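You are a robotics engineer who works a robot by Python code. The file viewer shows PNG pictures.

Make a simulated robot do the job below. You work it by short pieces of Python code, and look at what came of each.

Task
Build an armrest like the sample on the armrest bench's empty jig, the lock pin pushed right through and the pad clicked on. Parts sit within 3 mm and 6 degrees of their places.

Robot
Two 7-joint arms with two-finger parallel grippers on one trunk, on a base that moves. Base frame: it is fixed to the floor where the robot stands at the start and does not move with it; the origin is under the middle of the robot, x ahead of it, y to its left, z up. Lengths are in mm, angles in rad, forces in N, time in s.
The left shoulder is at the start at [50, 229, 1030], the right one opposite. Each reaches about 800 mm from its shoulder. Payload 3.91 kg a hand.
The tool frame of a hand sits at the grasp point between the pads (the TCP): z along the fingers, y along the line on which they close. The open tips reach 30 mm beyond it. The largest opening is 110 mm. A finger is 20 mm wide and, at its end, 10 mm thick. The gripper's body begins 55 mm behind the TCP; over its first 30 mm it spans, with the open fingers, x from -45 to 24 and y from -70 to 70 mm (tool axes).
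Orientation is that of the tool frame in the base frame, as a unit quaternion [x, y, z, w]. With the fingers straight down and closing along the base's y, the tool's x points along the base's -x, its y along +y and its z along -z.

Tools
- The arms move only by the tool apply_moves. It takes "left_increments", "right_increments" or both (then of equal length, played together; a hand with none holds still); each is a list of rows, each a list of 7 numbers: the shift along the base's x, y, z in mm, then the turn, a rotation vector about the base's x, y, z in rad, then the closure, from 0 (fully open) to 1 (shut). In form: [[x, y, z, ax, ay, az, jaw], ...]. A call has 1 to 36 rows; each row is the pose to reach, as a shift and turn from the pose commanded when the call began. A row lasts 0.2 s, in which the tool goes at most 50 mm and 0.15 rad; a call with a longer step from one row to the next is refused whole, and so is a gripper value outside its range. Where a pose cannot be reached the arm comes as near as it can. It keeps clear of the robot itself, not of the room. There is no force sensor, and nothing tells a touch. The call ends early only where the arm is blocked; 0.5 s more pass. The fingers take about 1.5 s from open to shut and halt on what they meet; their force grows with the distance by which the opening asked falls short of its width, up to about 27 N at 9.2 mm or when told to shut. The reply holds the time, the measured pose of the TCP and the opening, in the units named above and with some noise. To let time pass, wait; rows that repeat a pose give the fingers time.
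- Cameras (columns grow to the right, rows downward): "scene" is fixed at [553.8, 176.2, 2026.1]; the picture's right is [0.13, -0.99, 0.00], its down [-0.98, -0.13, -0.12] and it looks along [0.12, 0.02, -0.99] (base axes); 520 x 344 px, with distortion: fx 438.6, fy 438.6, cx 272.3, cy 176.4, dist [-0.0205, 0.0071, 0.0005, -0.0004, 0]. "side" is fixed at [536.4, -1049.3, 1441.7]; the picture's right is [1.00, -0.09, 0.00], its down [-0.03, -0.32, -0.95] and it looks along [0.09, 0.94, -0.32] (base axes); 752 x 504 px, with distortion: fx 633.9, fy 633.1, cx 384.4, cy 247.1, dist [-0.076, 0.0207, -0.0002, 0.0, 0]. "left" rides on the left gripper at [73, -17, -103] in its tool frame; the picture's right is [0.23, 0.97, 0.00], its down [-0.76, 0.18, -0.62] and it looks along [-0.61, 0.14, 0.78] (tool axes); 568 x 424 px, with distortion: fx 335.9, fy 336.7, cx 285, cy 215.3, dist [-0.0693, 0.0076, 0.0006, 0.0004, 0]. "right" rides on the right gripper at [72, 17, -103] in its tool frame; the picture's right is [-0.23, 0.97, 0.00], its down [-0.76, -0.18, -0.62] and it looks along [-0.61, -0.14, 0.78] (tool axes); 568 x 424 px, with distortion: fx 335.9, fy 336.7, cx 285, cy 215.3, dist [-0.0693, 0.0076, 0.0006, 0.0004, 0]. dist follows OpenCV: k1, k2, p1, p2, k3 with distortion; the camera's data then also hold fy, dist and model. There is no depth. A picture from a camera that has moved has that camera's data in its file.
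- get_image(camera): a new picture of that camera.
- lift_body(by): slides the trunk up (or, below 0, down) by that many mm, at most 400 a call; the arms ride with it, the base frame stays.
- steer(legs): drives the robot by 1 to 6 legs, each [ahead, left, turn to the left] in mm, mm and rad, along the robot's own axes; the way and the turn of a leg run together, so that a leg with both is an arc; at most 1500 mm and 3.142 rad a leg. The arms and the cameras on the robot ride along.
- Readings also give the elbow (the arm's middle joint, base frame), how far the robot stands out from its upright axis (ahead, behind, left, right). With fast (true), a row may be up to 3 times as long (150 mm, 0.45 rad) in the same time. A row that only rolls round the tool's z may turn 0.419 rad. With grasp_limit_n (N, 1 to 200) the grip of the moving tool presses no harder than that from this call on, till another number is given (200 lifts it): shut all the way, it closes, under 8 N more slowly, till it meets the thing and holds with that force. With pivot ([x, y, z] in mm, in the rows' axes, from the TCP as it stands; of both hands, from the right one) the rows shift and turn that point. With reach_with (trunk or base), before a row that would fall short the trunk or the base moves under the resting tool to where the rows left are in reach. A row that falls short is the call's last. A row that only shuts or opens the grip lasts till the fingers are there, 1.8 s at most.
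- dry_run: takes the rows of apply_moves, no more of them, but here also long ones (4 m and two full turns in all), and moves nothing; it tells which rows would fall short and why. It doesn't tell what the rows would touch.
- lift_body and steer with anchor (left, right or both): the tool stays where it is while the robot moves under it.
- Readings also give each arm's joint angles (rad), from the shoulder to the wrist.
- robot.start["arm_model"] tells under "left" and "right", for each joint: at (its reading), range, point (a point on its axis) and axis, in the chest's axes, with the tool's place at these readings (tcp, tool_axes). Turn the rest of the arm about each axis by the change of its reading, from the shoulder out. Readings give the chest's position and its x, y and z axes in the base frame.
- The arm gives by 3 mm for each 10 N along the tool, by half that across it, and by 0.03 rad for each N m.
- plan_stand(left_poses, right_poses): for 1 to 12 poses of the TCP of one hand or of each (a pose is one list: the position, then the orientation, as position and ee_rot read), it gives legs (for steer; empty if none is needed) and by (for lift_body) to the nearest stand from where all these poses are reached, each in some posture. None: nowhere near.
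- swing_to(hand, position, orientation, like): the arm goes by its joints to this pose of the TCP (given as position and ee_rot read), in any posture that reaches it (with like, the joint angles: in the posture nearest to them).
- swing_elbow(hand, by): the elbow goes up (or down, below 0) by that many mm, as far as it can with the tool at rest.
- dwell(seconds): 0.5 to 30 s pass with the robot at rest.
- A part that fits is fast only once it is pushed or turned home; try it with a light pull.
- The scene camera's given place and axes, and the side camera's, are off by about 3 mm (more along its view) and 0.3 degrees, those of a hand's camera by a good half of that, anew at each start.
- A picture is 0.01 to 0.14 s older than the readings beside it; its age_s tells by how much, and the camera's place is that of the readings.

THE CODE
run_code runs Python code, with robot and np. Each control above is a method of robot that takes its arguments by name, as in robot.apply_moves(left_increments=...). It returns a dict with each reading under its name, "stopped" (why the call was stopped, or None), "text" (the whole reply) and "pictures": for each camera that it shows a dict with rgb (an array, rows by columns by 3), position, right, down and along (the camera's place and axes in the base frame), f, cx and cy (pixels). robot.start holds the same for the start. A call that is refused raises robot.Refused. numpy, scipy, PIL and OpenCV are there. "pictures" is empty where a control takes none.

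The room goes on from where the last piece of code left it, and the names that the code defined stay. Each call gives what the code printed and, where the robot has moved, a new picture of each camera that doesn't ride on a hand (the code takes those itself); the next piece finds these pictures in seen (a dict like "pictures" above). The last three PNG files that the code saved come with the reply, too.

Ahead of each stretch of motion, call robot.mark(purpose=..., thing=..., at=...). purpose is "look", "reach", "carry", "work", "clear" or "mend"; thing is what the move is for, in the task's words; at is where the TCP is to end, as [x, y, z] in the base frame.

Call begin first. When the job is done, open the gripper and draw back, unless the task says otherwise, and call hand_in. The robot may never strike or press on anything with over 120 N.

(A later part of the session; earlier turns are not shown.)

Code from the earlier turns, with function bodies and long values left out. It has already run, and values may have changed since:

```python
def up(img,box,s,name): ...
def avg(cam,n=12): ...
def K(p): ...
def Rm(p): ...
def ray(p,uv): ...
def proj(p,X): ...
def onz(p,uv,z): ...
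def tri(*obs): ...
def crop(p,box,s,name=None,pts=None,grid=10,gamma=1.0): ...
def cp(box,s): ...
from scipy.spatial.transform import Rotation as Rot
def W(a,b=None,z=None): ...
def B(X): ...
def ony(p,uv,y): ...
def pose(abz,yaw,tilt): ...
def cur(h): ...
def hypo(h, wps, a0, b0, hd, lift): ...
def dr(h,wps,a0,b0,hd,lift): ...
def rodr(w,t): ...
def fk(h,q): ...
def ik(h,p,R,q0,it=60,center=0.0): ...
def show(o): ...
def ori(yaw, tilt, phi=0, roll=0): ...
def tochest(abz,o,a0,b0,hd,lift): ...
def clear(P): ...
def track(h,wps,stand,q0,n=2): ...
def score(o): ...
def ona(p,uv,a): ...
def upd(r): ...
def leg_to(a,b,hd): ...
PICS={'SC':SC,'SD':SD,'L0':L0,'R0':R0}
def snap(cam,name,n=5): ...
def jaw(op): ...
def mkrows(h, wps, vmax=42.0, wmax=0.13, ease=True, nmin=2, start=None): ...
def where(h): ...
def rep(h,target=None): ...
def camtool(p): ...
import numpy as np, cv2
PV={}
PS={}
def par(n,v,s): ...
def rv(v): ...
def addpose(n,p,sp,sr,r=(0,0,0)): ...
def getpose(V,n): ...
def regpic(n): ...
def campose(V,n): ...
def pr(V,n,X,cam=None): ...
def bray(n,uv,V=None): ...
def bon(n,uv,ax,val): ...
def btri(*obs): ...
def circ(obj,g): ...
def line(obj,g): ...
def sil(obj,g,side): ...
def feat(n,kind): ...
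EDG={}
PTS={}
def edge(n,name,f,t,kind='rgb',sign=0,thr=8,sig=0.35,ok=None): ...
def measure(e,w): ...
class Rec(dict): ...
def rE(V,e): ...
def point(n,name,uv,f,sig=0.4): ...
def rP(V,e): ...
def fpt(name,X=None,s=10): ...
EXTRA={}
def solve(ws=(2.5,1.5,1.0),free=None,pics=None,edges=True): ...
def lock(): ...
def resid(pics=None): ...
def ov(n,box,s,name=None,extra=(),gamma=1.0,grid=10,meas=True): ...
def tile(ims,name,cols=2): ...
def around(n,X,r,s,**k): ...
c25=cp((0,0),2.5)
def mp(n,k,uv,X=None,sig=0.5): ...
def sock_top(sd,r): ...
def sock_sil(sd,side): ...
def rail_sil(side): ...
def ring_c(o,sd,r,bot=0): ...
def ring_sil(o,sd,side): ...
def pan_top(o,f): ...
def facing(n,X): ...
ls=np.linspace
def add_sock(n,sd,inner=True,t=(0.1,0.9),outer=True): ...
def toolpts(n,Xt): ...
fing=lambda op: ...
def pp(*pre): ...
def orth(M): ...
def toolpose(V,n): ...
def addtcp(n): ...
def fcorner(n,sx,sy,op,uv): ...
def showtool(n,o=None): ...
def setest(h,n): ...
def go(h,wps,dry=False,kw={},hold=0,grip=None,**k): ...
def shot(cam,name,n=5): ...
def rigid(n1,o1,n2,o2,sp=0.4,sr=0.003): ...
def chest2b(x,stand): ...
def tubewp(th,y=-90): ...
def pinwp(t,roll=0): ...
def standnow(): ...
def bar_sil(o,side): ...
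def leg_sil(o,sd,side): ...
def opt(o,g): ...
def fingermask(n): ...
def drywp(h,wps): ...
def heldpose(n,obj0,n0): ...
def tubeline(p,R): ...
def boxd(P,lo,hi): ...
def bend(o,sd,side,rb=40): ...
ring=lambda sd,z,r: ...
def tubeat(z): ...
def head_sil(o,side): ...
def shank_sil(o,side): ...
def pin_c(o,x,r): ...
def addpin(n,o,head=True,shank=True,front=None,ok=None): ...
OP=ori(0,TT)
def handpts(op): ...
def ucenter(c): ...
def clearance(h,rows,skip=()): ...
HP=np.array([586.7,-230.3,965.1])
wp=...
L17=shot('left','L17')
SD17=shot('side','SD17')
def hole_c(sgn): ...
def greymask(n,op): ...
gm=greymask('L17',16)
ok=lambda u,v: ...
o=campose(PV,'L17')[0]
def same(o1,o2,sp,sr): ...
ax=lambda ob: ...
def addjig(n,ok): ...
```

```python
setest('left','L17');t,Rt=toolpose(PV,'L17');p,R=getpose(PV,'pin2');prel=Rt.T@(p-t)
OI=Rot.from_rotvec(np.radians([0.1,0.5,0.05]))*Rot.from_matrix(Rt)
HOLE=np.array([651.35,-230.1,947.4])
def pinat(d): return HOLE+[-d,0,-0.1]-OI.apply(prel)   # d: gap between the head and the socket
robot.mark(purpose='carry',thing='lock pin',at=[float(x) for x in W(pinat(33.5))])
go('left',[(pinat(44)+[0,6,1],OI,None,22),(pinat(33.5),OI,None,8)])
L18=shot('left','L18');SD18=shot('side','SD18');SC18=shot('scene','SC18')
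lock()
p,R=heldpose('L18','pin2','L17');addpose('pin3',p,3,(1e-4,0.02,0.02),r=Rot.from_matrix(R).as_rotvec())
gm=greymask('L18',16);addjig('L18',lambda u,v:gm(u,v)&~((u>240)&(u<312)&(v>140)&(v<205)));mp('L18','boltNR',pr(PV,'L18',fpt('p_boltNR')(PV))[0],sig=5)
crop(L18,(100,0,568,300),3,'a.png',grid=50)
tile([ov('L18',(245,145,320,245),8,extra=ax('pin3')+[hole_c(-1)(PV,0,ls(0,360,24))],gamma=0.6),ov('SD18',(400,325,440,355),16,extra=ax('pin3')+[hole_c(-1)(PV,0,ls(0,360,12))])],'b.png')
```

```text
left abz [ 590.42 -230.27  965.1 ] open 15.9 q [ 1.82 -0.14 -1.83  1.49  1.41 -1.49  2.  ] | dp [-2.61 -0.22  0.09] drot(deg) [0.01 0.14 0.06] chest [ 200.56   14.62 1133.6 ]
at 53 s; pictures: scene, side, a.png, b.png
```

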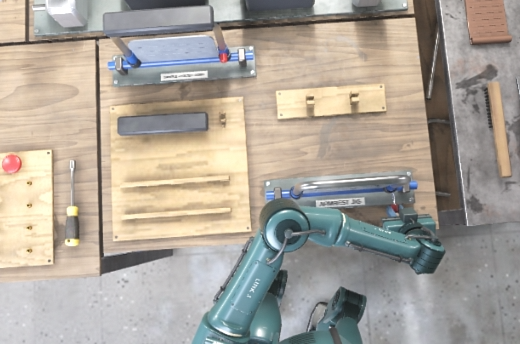

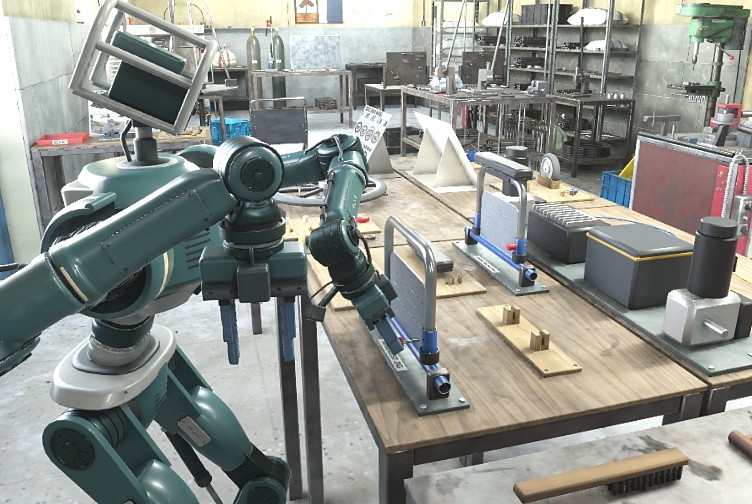

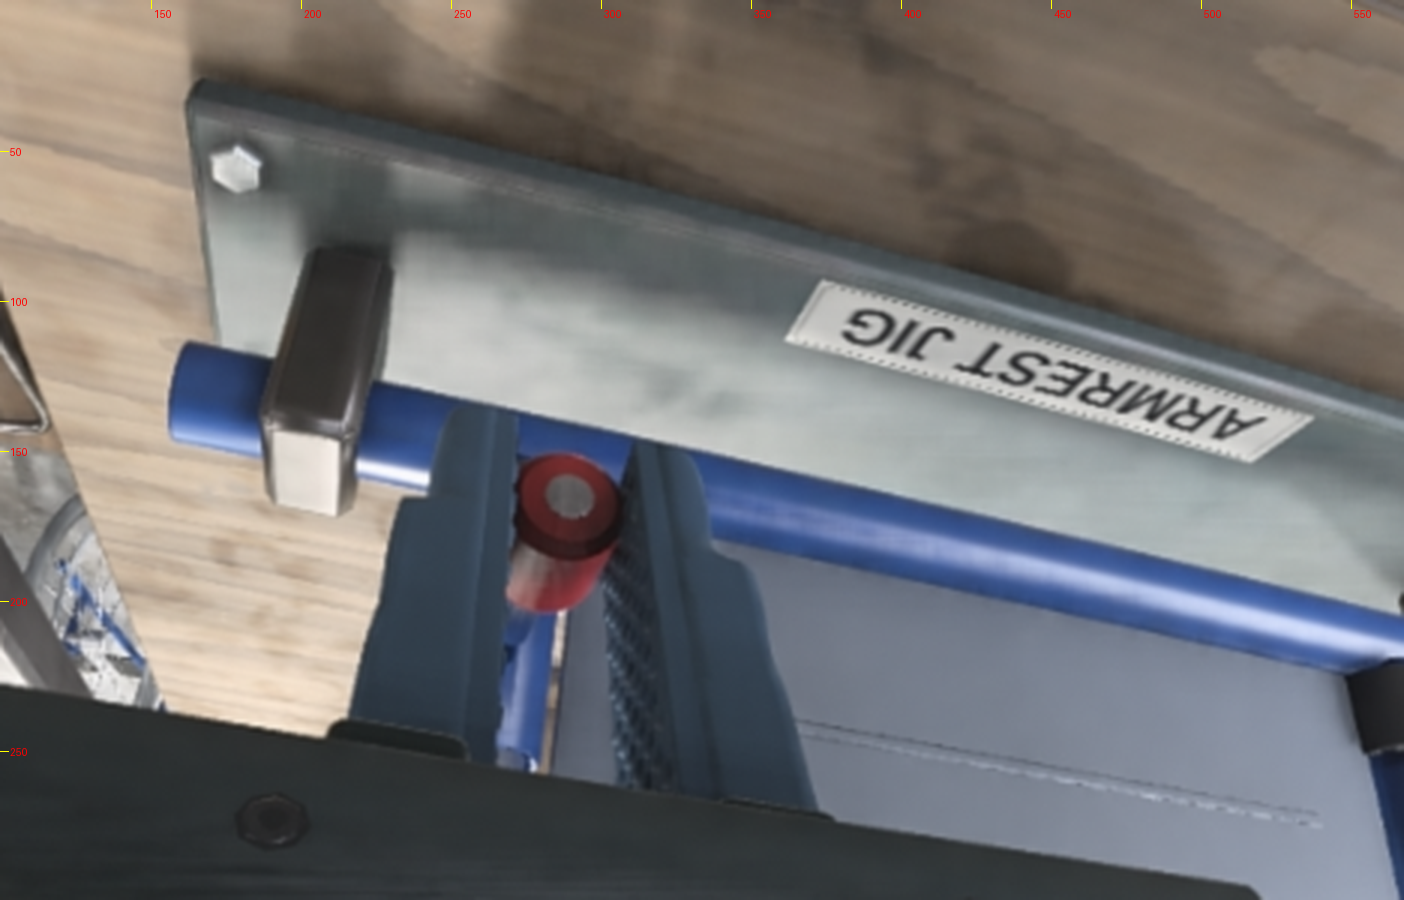

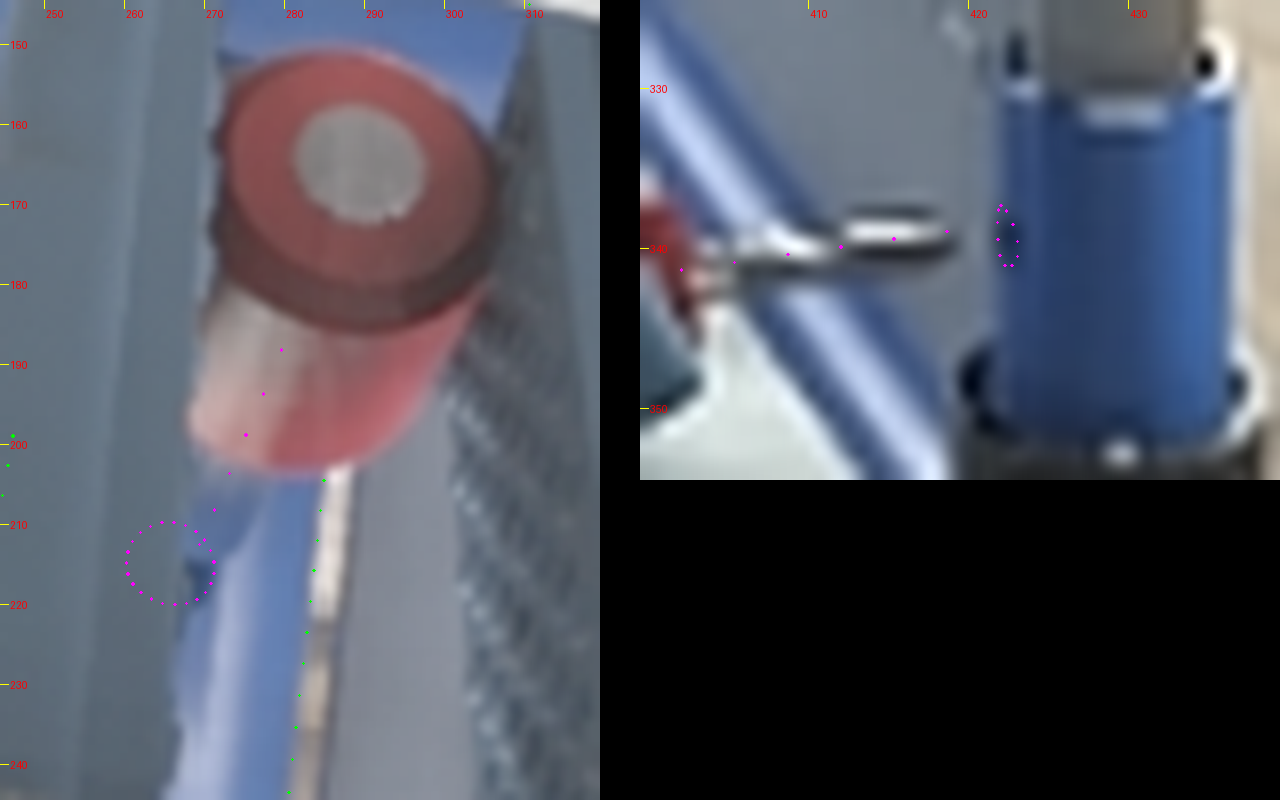

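```python
c3=cp((100,0),3)
mp('L18','boltNR',c3(236,169),sig=0.6)
for k,a,b,X in (('lab1',c25(741,202),c3(822,280),(623,-150,861)),('lab2',c25(723,251),c3(785,340),(643,-150,861)),('lab3',c25(1170,315),c3(1313,418),(623,-40,861)),('lab4',c25(1129,352),c3(1250,462),(643,-40,861))):
    mp('L17',k,a,bon('L17',a,2,861));mp('L18',k,b);PS['p_'+k+'.z']=1
for k in list(EDG):
    if k[0]=='L18' and k[1]!='rail': del EDG[k]
edge('L18','ssR',sock_sil(-1,1),ls(0.05,0.4,10),'blue',thr=5,sig=0.6,ok=lambda u,v:(u>270)&(v>206));edge('L18','ssR2',sock_sil(-1,-1),ls(0.05,0.4,10),'blue',thr=5,sig=0.6,ok=lambda u,v:(u>270)&(v>206))
edge('L18','hole',hole_c(-1),ls(0,360,32,endpoint=False),'blue',thr=3,ok=lambda u,v:(u>268.5)&(v>215.5))
edge('L18','button',pin_c('pin3',lambda V:-V['g.hl'],lambda V:V['g.br']),ls(0,360,16,endpoint=False),'red',thr=5)
for side in(-1,1): edge('SD18','shank%d'%side,shank_sil('pin3',side),ls(0,1,8),'rgb',thr=6,sig=0.5)
rigid('L17','pin2','L18','pin3',0.05,0.002)
solve(ws=(2,1.2,1));pp('jig','pin3','g.hole');resid(['L18','SD18']);showtool('L18',OI)
j,Rj=getpose(PV,'jig');HOLE=j+Rj@[-PV['g.ro'],-PV['g.sp']/2,PV['g.holez']]
print('tip-hole',ax('pin3')[0][-1]-HOLE,'head-hole',ax('pin3')[0][0]-HOLE)
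p,R=getpose(PV,'pin3');rg=[p+np.array([[x,r*np.cos(a),r*np.sin(a)] for a in ls(0,6.28,20)])@R.T for x,r in((26,2.8),(29.4,1.5))]
tile([ov('L18',(258,195,292,232),20,extra=rg,gamma=0.6,grid=5),ov('L18',(258,195,292,232),20,gamma=0.6,grid=5,meas=False)],'b.png')
```

```text
jig.x=663.75(0.25) jig.rx=0.01(0.03) jig.y=-110.48(0.23) jig.ry=0.00(0.03) jig.z=966.37(0.38) jig.rz=-0.03(0.05)
pin3.x=616.11(0.61) pin3.rx=0.14(0.01) pin3.y=-228.98(0.32) pin3.ry=-0.14(0.45) pin3.z=947.47(0.42) pin3.rz=0.12(0.32)
g.holez=-19.02(0.17) g.holer=3.11(0.08)
L18/rail n26/36 m0.07 s0.13; L18/ssR n10/10 m-0.43 s0.05; L18/hole n6/32 m-0.66 s0.41; L18/button n16/16 m0.01 s0.12; SD18/shank-1 n4/8 m0.13 s0.53; SD18/shank1 n7/8 m-0.27 s0.25; L18/boltNR [-0.29  0.03]; L18/lab1 [0.11 0.13]; L18/lab2 [-0.11 -0.3 ]; L18/lab3 [-0.16  0.03]; L18/lab4 [ 0.03 -0.26]; 

tool L18 [ 591.22 -229.02  965.33] [0.11 0.08 0.12]
tip-hole [-5.87  1.45  0.2 ] head-hole [-35.24   1.39   0.13]
at 53 s; pictures: b.png
```

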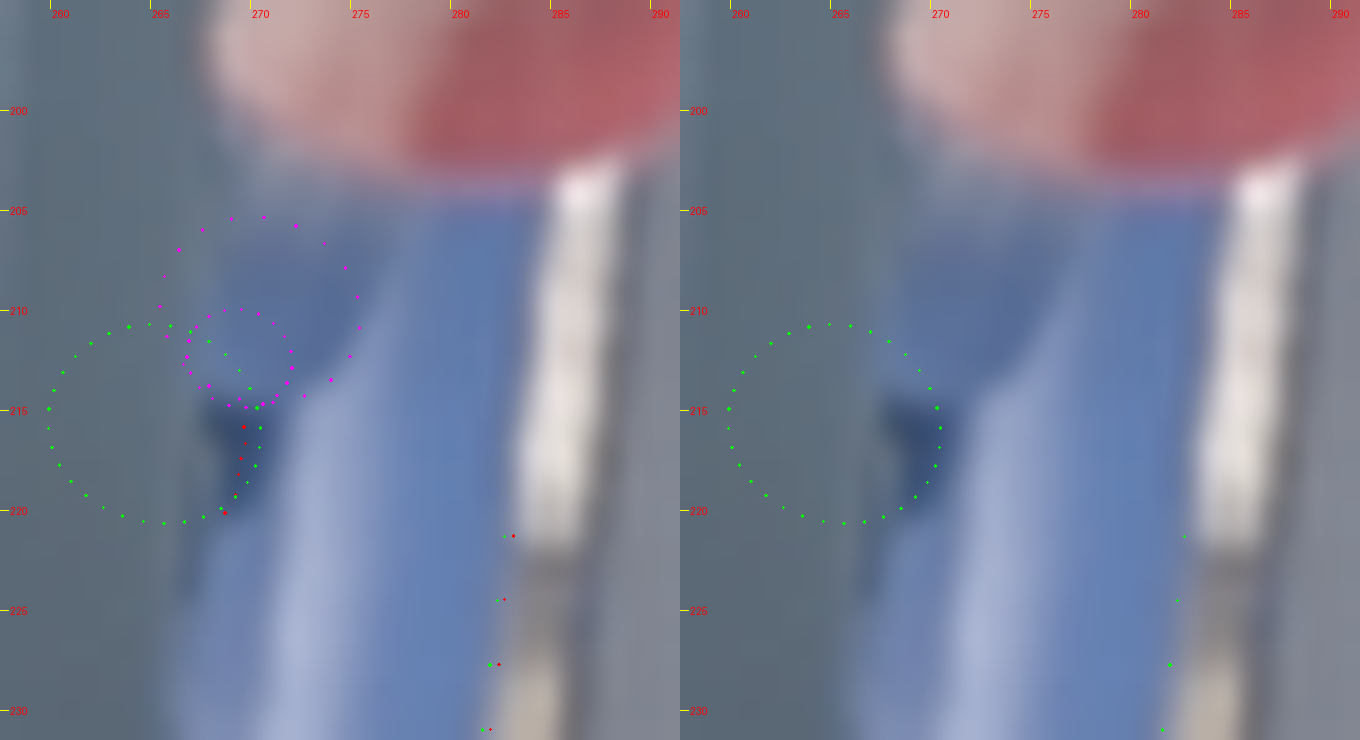

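```python
setest('left','L18');t18,Rt=toolpose(PV,'L18');OI=Rot.from_matrix(Rt)
def pinat(d): return t18+[35.24-d,-1.15,-0.15]
robot.mark(purpose='work',thing='lock pin',at=[float(x) for x in W(pinat(0))])
go('left',[(pinat(33),OI,None,1.2),(pinat(20),OI,None,3)],ease=False)
L19=shot('left','L19');SD19=shot('side','SD19')
def pinfit(n,nsd,ob,prev,nprev,labs=None):
    lock();p,R=heldpose(n,prev,nprev);addpose(ob,p,3,(1e-4,0.02,0.02),r=Rot.from_matrix(R).as_rotvec())
    # follow the label corners and the bolt from the last picture
    A=PICS[nprev]['f32'].mean(2).astype(np.float32);Bm=PICS[n]['f32'].mean(2).astype(np.float32)
    for k in('boltNR','lab1','lab2','lab3','lab4'):
        if (nprev,k) not in PTS: continue
        u0=PTS[(nprev,k)]['uv'];g=pr(PV,n,fpt('p_'+k)(PV))[0]
        if not(20<g[0]<548 and 20<g[1]<300): continue
        tp=cv2.getRectSubPix(A,(15,15),tuple(map(float,u0)));se=cv2.getRectSubPix(Bm,(27,27),tuple(map(float,g)))
        c=cv2.matchTemplate(cv2.resize(se,None,fx=5,fy=5,interpolation=cv2.INTER_CUBIC),cv2.resize(tp,None,fx=5,fy=5,interpolation=cv2.INTER_CUBIC),cv2.TM_CCOEFF_NORMED)
        y,x=np.unravel_index(c.argmax(),c.shape)
        if c.max()>0.8: mp(n,k,g+(np.array([x,y])-30)/5.)
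    gm=greymask(n,16);edge(n,'rail',rail_sil(-1),ls(-0.2,1.1,36),'blue',thr=5,ok=lambda u,v:gm(u,v)&~((u>240)&(u<312)))
    edge(n,'button',pin_c(ob,lambda V:-V['g.hl'],lambda V:V['g.br']),ls(0,360,16,endpoint=False),'red',thr=5)
    edge(n,'pinf',pin_c(ob,lambda V:0,lambda V:V['g.hr']-0.5),ls(40,130,9),'red',thr=6,sig=0.6)
    rigid(nprev,prev,n,ob,0.5,0.02)
    solve(ws=(3,1.5,1),free=[n,ob]);pp(ob);resid([n]);showtool(n,OI);print('head-hole',getpose(PV,ob)[0]-HOLE)
    tile([ov(n,(245,145,320,245),8,extra=ax(ob),gamma=0.6),ov(nsd,(400,320,445,360),16,extra=ax(ob))],'b.png')
pinfit('L19','SD19','pin4','pin3','L18')
```

```text
left abz [ 606.77 -228.51  965.6 ] open 15.9 q [ 1.82 -0.12 -1.83  1.46  1.4  -1.48  1.95] | dp [0.32 1.66 0.42] drot(deg) [ 0.01  0.06 -0.03] chest [ 200.56   14.62 1133.6 ]
pin4.x=631.26(0.48) pin4.rx=0.14(0.01) pin4.y=-229.20(0.27) pin4.ry=-0.12(0.49) pin4.z=947.75(0.34) pin4.rz=0.16(0.55)
L19/rail n27/36 m0.05 s0.14; L19/button n16/16 m0.02 s0.12; L19/pinf n9/9 m0.07 s0.27; L19/boltNR [-0.03  0.03]; L19/lab1 [ 0.   -0.02]; L19/lab2 [-0.16 -0.62]; L19/lab4 [ 0.38 -0.44]; 

tool L19 [ 606.37 -229.23  965.63] [-0.    0.05 -0.01]
head-hole [-20.1    1.18   0.41]
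at 55 s; pictures: scene, side, b.png
```

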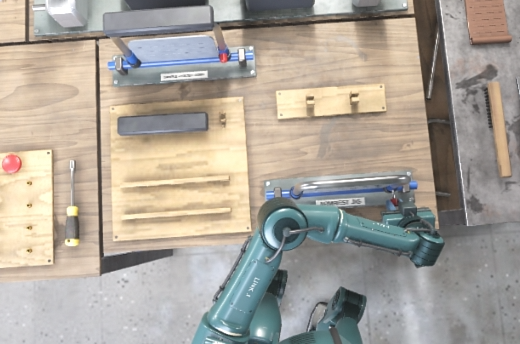

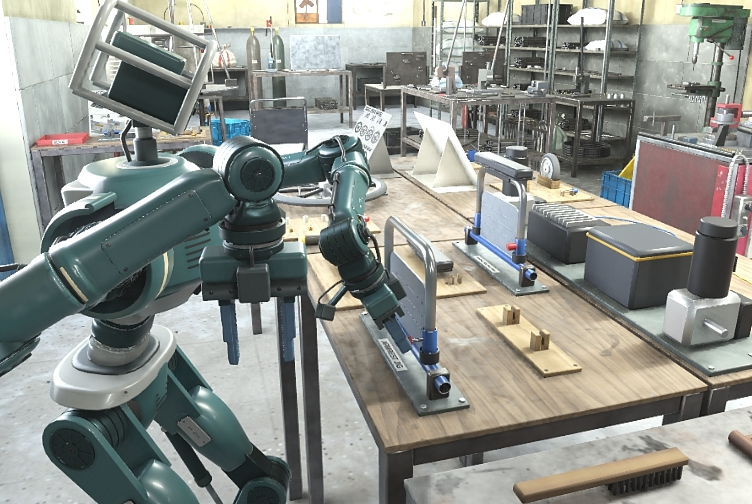

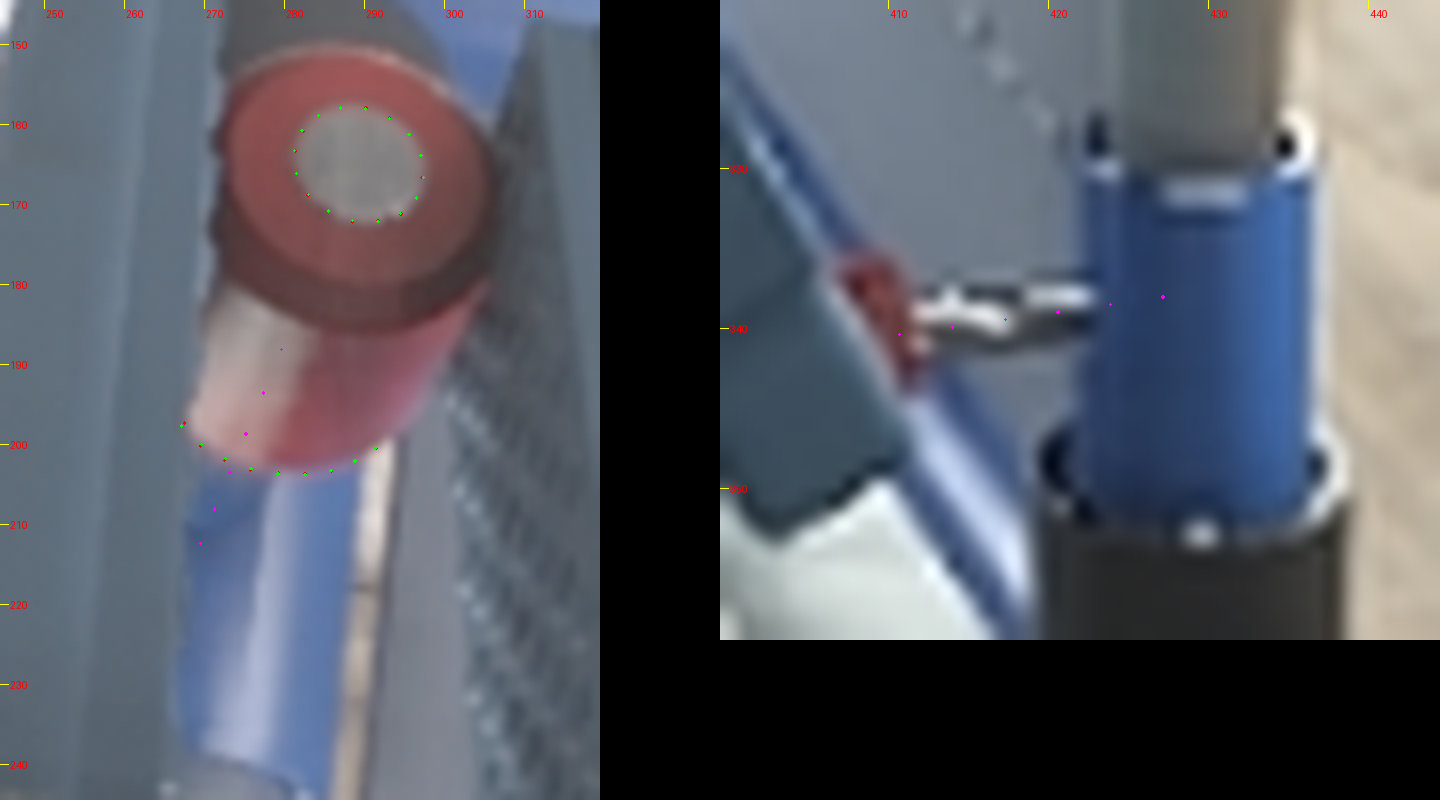

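```python
def pinat(d): return t18+[35.24-d,-1.7,-0.35]
go('left',[(pinat(6),OI,None,4),(pinat(-2),OI,None,2.7)],ease=False)
L20=shot('left','L20');SD20=shot('side','SD20');SC20=shot('scene','SC20')
pinfit('L20','SD20','pin5','pin4','L19')
tile([crop(SD20,(405,320,450,360),14),crop(SD20,(498,228,533,262),16)],'a.png')
```

```text
left abz [ 626.88 -230.45  965.9 ] open 15.9 q [ 1.81 -0.11 -1.85  1.4   1.4  -1.45  1.89] | dp [-1.58  0.27  0.92] drot(deg) [ 0.02  0.17 -0.03] chest [ 200.54   14.01 1135.8 ]
pin5.x=652.76(0.52) pin5.rx=0.21(0.01) pin5.y=-229.88(0.32) pin5.ry=0.47(0.49) pin5.z=948.12(0.41) pin5.rz=0.37(0.55)
L20/rail n25/36 m0.06 s0.15; L20/button n16/16 m-0.04 s0.10; L20/pinf n9/9 m-0.17 s0.29; L20/lab1 [0.05 0.18]; L20/lab2 [ 0.   -0.52]; 

tool L20 [ 627.89 -230.04  966.28] [ 0.06  0.17 -0.05]
head-hole [1.4  0.49 0.77]
at 57 s; pictures: scene, side, b.png, a.png
```

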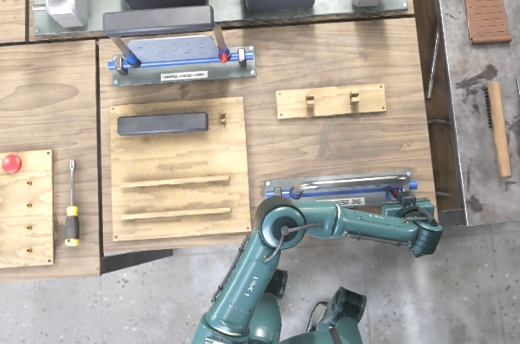

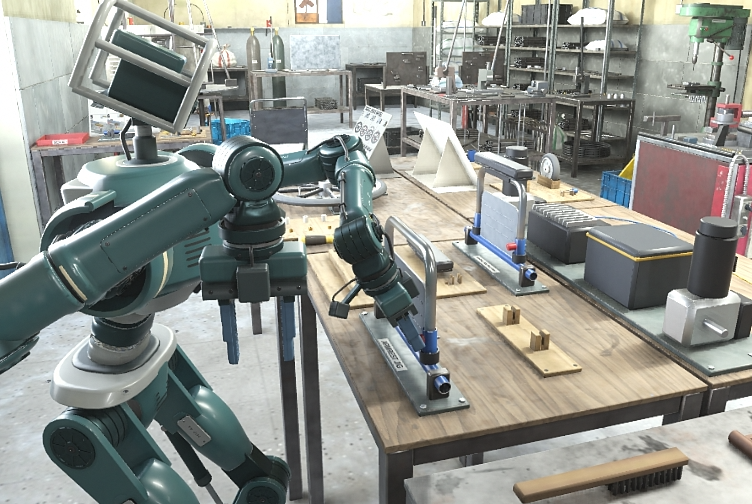

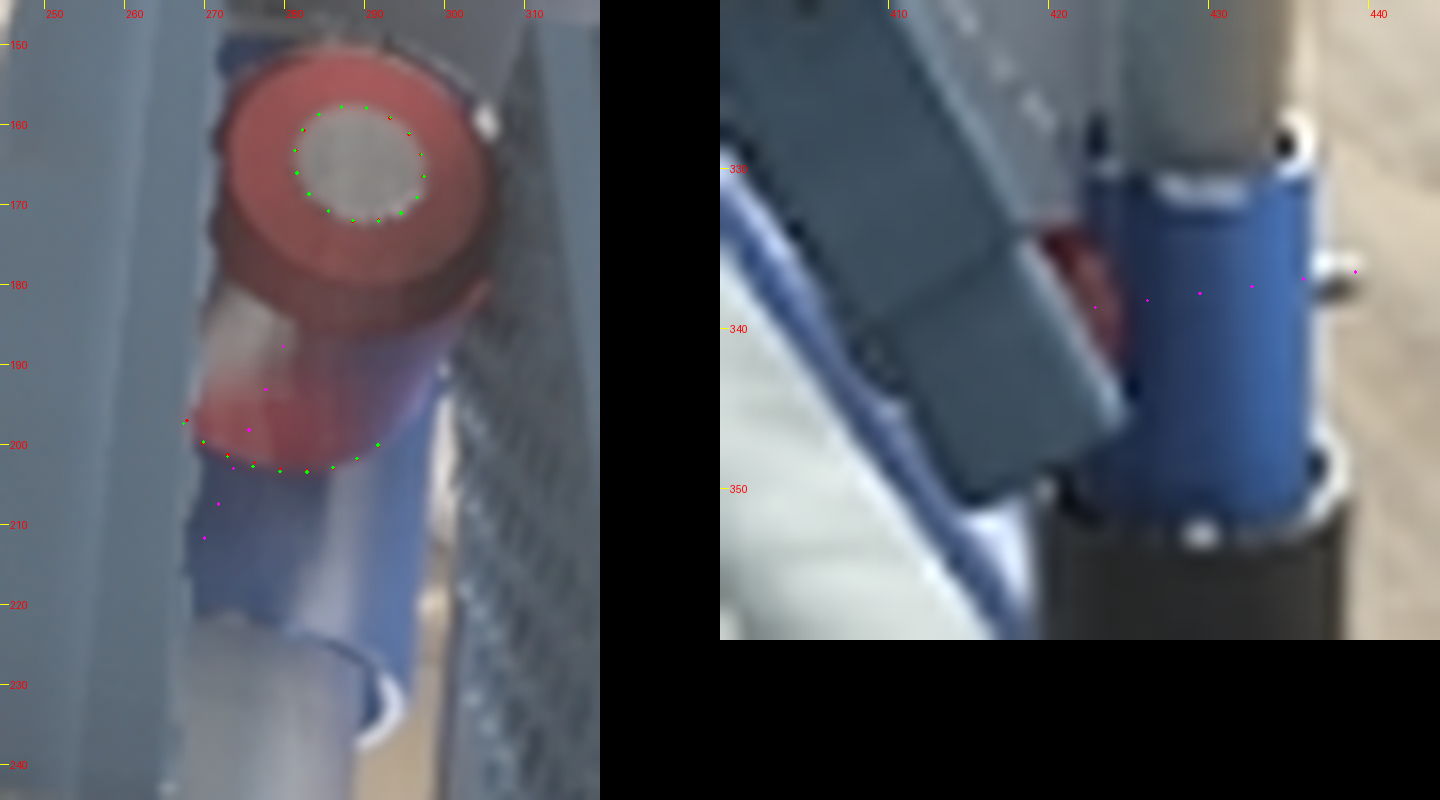

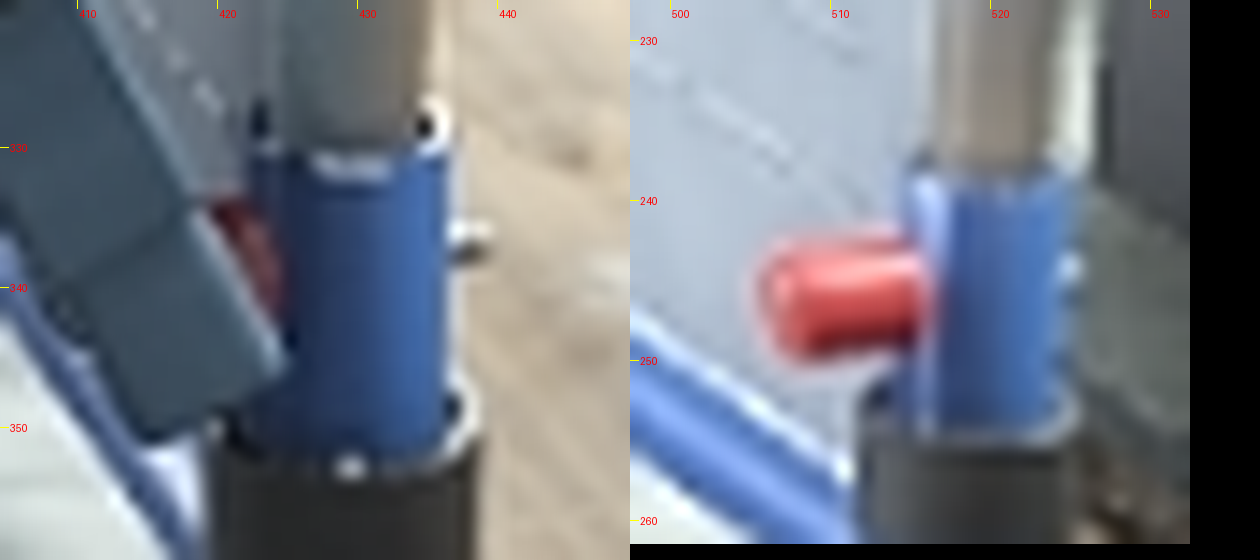

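```python
go('left',[(pinat(-4.2),OI,None,1.2)],ease=False)
L21=shot('left','L21');SD21=shot('side','SD21')
pinfit('L21','SD21','pin6','pin5','L20')
def flow(n1,n2,box):
    x0,y0,x1,y1=box;A=PICS[n1]['f32'].mean(2)[y0:y1,x0:x1].astype(np.float32);Bm=PICS[n2]['f32'].mean(2)[y0:y1,x0:x1].astype(np.float32)
    M=np.eye(2,3,dtype=np.float32);cc,M=cv2.findTransformECC(A,Bm,M,cv2.MOTION_TRANSLATION,(3,100,1e-6),None,1);return M[:,2].round(2)
print('label',flow('L20','L21',(370,60,500,130)),'clamp',flow('L20','L21',(170,70,235,160)),'pin',flow('L20','L21',(276,153,302,180)),'side finger',flow('SD20','SD21',(405,325,421,350)))
print('expected per mm',pr(PV,'L20',[[632,-140,861]])-pr(PV,'L20',[[633,-140,861]]))
```

```text
left abz [ 626.86 -230.55  965.9 ] open 15.9 q [ 1.81 -0.11 -1.85  1.4   1.4  -1.45  1.89] | dp [-3.8   0.17  0.92] drot(deg) [-0.06  0.18 -0.17] chest [ 200.64   14.   1135.7 ]
pin6.x=652.79(0.52) pin6.rx=0.25(0.01) pin6.y=-229.92(0.32) pin6.ry=0.75(0.48) pin6.z=947.96(0.41) pin6.rz=0.48(0.55)
L21/rail n25/36 m0.06 s0.17; L21/button n16/16 m-0.04 s0.07; L21/pinf n9/9 m-0.09 s0.26; L21/lab1 [0.07 0.23]; L21/lab2 [ 0.03 -0.68]; 

tool L21 [ 627.9  -230.11  966.23] [ 0.05  0.21 -0.14]
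head-hole [1.44 0.46 0.62]
label [0.27 0.05] clamp [0.24 0.18] pin [-0.01  0.03] side finger [-0.    0.01]
expected per mm [[ 1.04 -1.24]]
at 57 s; pictures: scene, side, b.png
```

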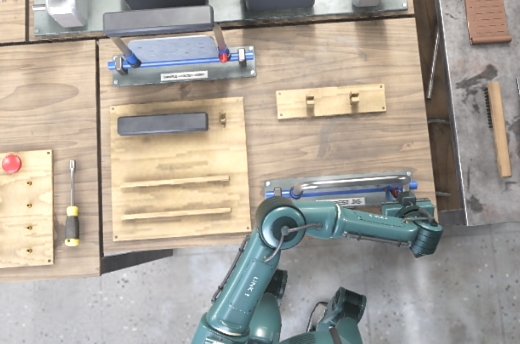

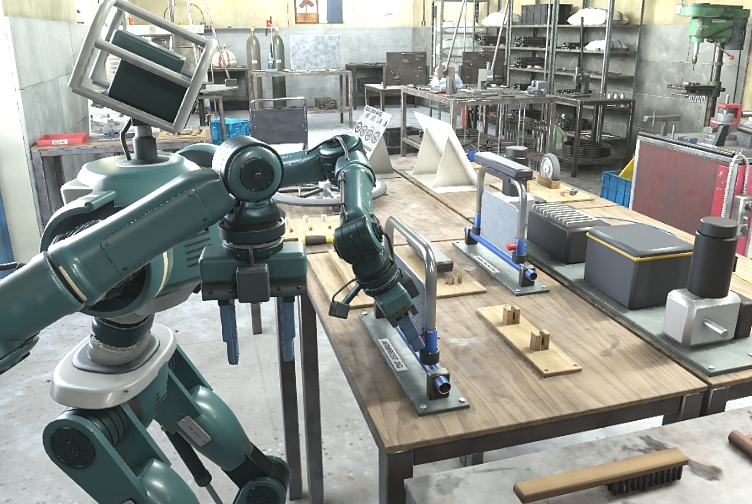

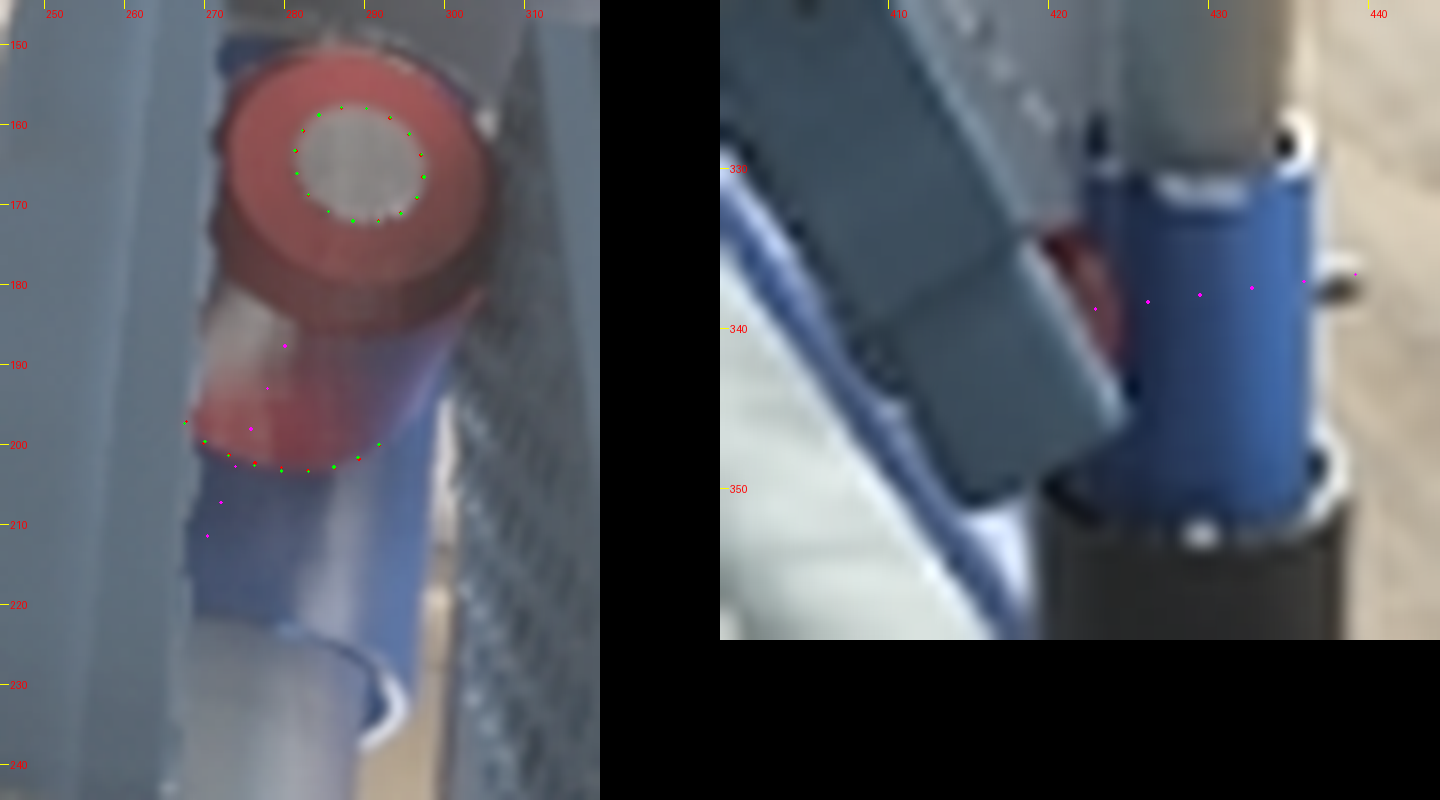

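```python
go('left',[(pinat(1.5),OI,None,2)],ease=False)
L22=shot('left','L22');SD22=shot('side','SD22')
print('label',flow('L21','L22',(370,60,500,130)),'clamp',flow('L21','L22',(170,70,235,160)),'pin',flow('L21','L22',(276,153,302,180)),'side finger',flow('SD21','SD22',(405,325,421,350)))
tile([crop(SD21,(405,320,450,360),14),crop(SD22,(405,320,450,360),14)],'a.png')
```

```text
left abz [ 625.96 -230.98  963.6 ] open 15.9 q [ 1.81 -0.11 -1.85  1.41  1.4  -1.46  1.9 ] | dp [ 1.   -0.26 -1.38] drot(deg) [-0.11 -0.04 -0.06] chest [ 200.79   14.78 1136.2 ]
label [-0.98  3.69] clamp [0.49 3.68] pin [ 0.1  -0.08] side finger [-0.97  0.17]
at 58 s; pictures: scene, side, a.png
```

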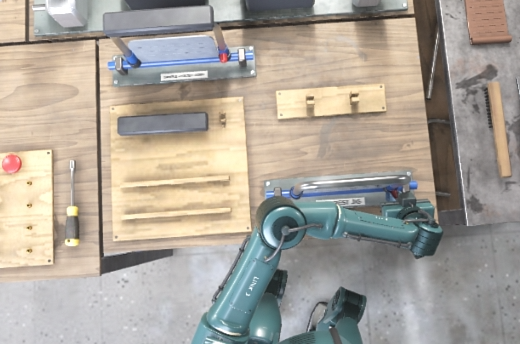

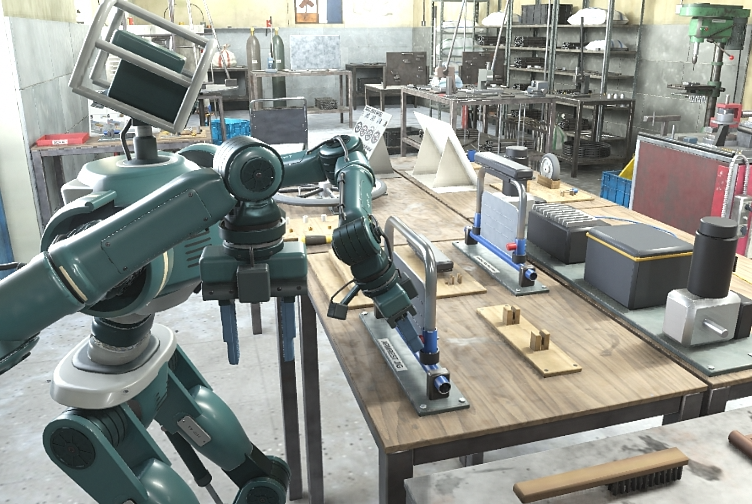

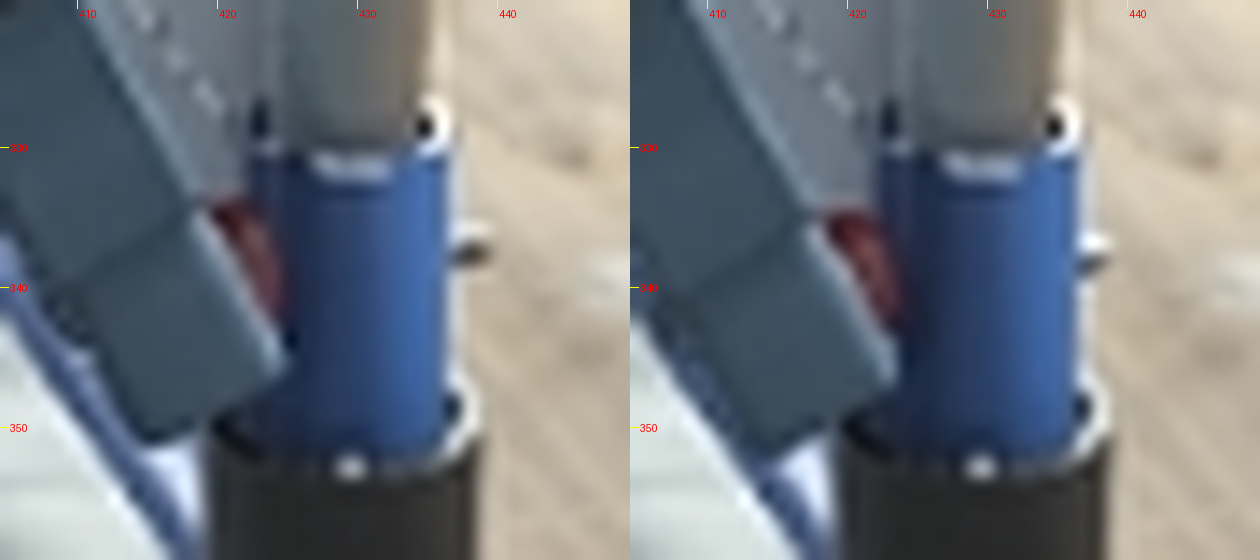

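```python
pinfit('L22','SD22','pin7','pin6','L21')
lock()
addpose('jigS',(1042,287.5,966.4),(3,1.5,0.3),(1e-4,1e-4,0.002))
for n in ('SD22','L8','SC14'):
    for side in(-1,1):
        if n=='SD22': edge(n,'Ssock%d'%side,sil('jigS',lambda V:((0,-V['g.sp']/2,0),(0,-V['g.sp']/2,-55),V['g.ro']),side),np.r_[ls(0.03,0.12,3),ls(0.52,0.62,3)],'blue',thr=4)
        else: edge(n,'Srail%d'%side,sil('jigS',lambda V:((0,-90,V['g.railz']),(0,90,V['g.railz']),V['g.railr']),side),ls(0,1,20),'blue',thr=4,ok=(lambda u,v:u<385))
solve(ws=(2,1.2,1),free=['jigS'],pics=['SD22','L8','SC14']);pp('jigS')
js=getpose(PV,'jigS')[0];HS=js+[-12.4,-119.8,-19]
def pinoutline(hf):
    return [hf+np.array([[x,r*np.cos(a),r*np.sin(a)] for a in ls(0,6.28,24)]) for x,r in((-20,7),(-18,8.8),(0,8.8),(29.4,1.5))]
tile([ov('SD22',(500,232,532,260),22,extra=pinoutline(HS),grid=5),ov('SC14',(210,42,238,70),22,extra=pinoutline(HS),grid=5),ov('SD22',(412,324,444,352),22,extra=pinoutline(HOLE),grid=5),ov('SD21',(412,324,444,352),22,extra=pinoutline(HOLE),grid=5)],'a.png')
```

```text
pin7.x=651.00(0.53) pin7.rx=0.19(0.01) pin7.y=-230.08(0.33) pin7.ry=0.13(0.49) pin7.z=947.00(0.41) pin7.rz=0.61(0.56)
L22/rail n25/36 m0.12 s0.13; L22/button n16/16 m-0.01 s0.10; L22/pinf n9/9 m0.07 s0.30; L22/lab1 [ 0.2  -0.04]; L22/lab2 [ 0.11 -0.83]; 

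tool L22 [ 626.01 -230.3   964.99] [-0.02 -0.05 -0.03]
head-hole [-0.35  0.29 -0.35]
jigS.x=1042.81(0.31) jigS.rx=-0.00(0.01) jigS.y=287.16(0.80) jigS.ry=0.00(0.01) jigS.z=966.54(0.28) jigS.rz=0.02(0.10)
at 58 s; pictures: b.png, a.png
```

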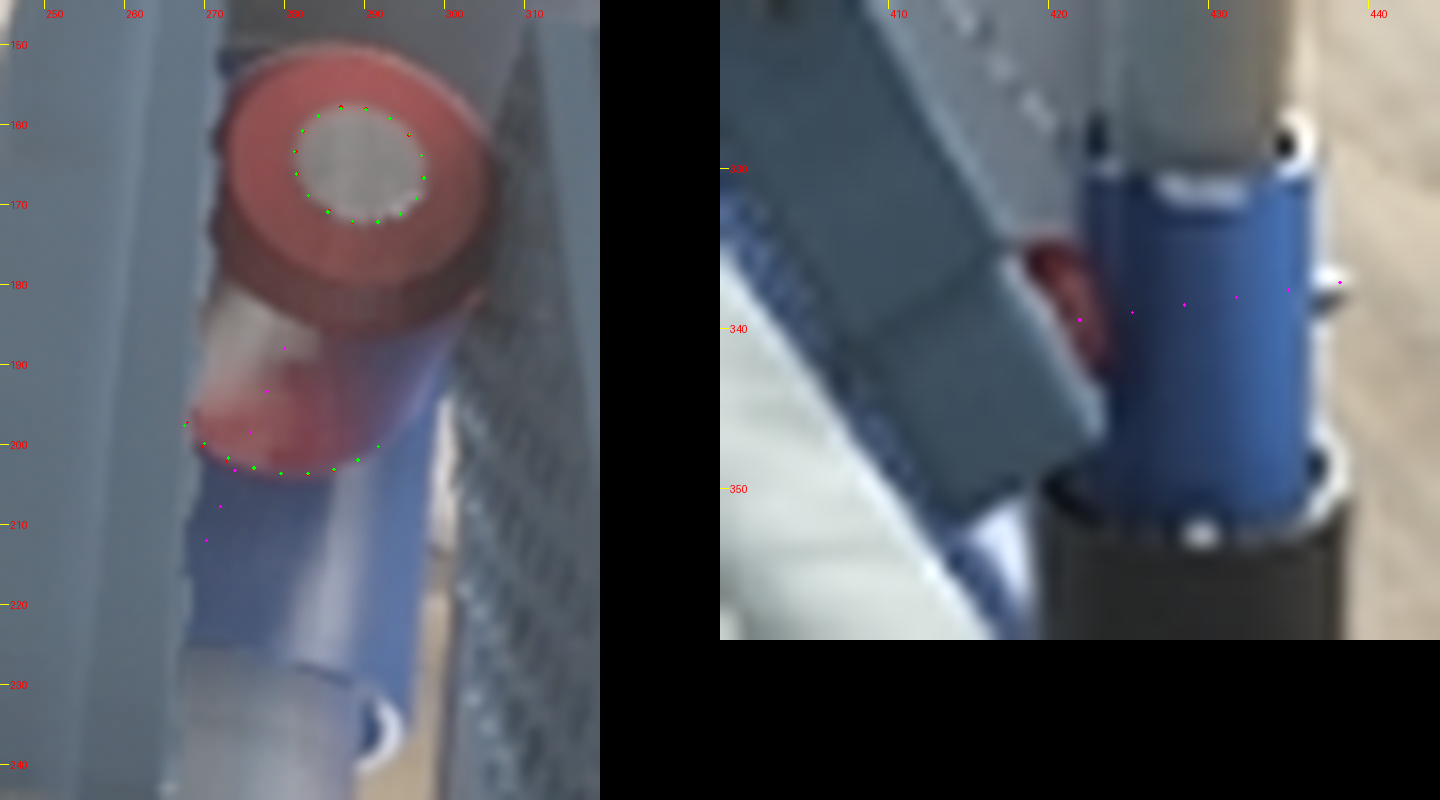

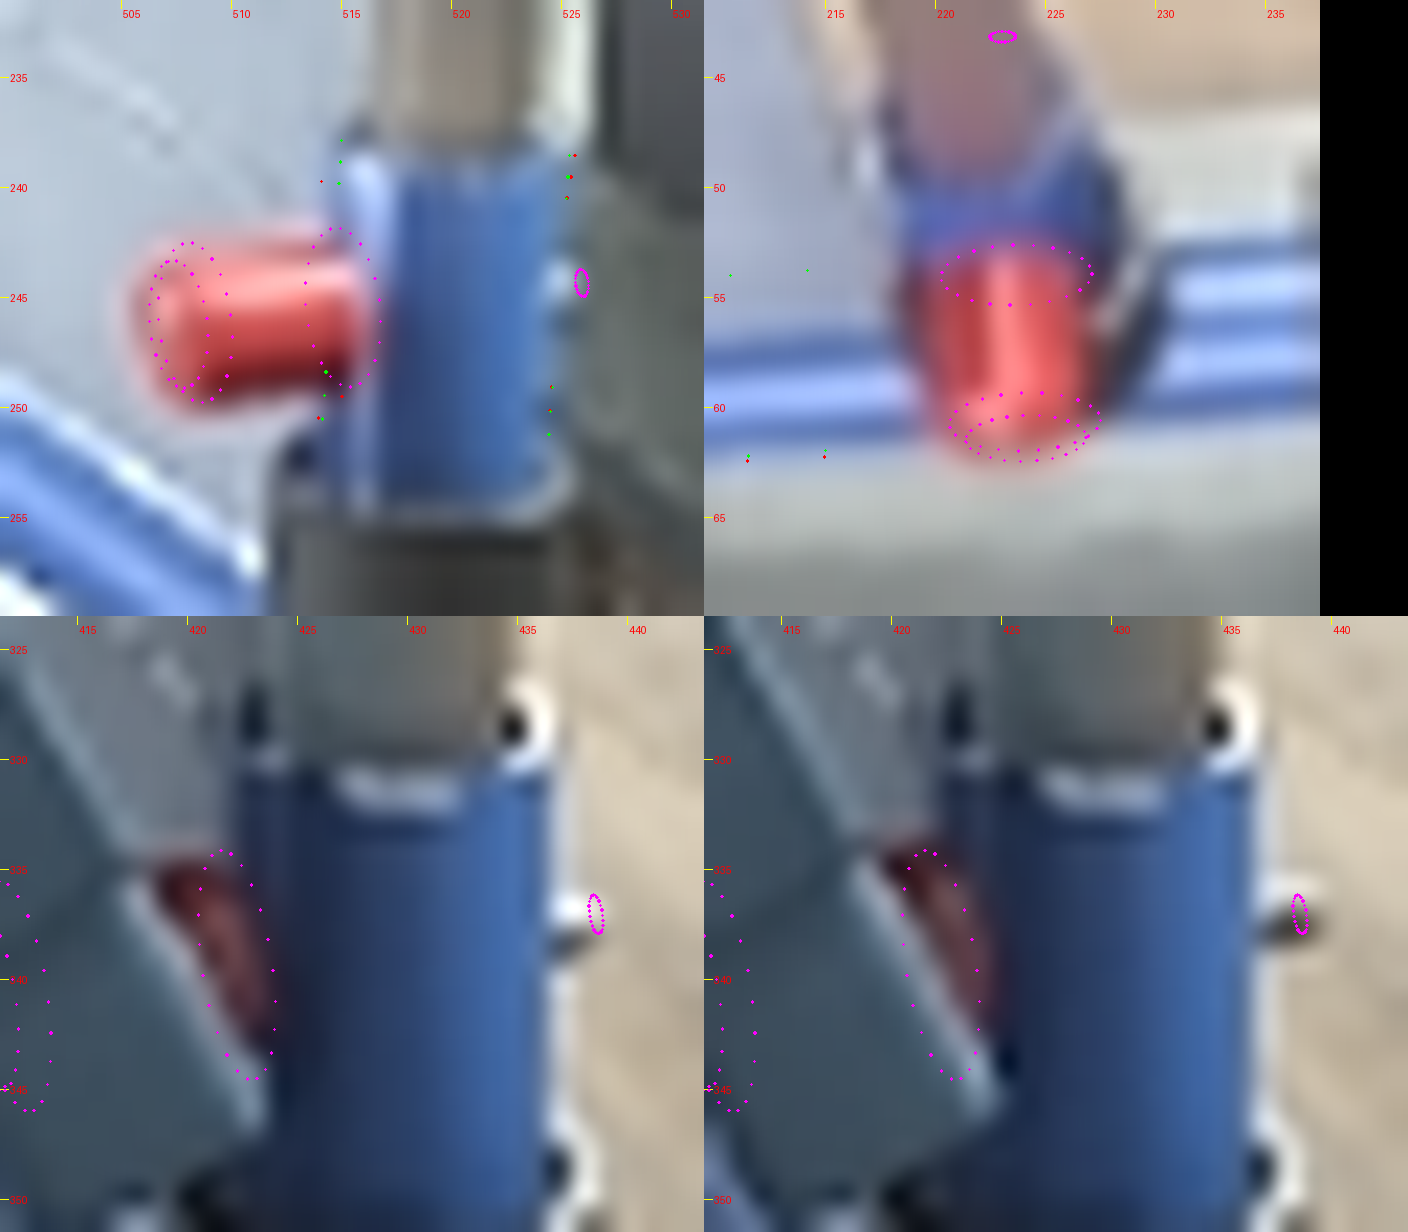

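```python
go('left',[(pinat(3.5),OI,None,1)],ease=False)
L23=shot('left','L23');SD23=shot('side','SD23')
print('label',flow('L22','L23',(370,60,500,130)),'clamp',flow('L22','L23',(170,70,235,160)),'pin',flow('L22','L23',(276,153,302,180)),'side finger',flow('SD22','SD23',(405,325,421,350)))
pinfit('L23','SD23','pin8','pin7','L22')
```

```text
left abz [ 623.66 -230.22  964.4 ] open 15.9 q [ 1.81 -0.11 -1.85  1.41  1.4  -1.46  1.91] | dp [ 0.7   0.5  -0.58] drot(deg) [-0.11 -0.04 -0.06] chest [ 200.78   14.68 1136.2 ]
label [-1.89  2.64] clamp [0.12 2.64] pin [0.04 0.02] side finger [-0.64  0.05]
pin8.x=649.05(0.53) pin8.rx=0.24(0.01) pin8.y=-230.24(0.33) pin8.ry=-0.05(0.49) pin8.z=946.90(0.41) pin8.rz=0.64(0.56)
L23/rail n25/36 m0.07 s0.11; L23/button n16/16 m-0.01 s0.12; L23/pinf n9/9 m-0.02 s0.30; L23/lab1 [0.07 0.08]; L23/lab2 [ 0.13 -0.67]; 

tool L23 [ 624.07 -230.46  964.83] [-0.01 -0.03 -0.01]
head-hole [-2.31  0.13 -0.44]
at 59 s; pictures: scene, side, b.png
```

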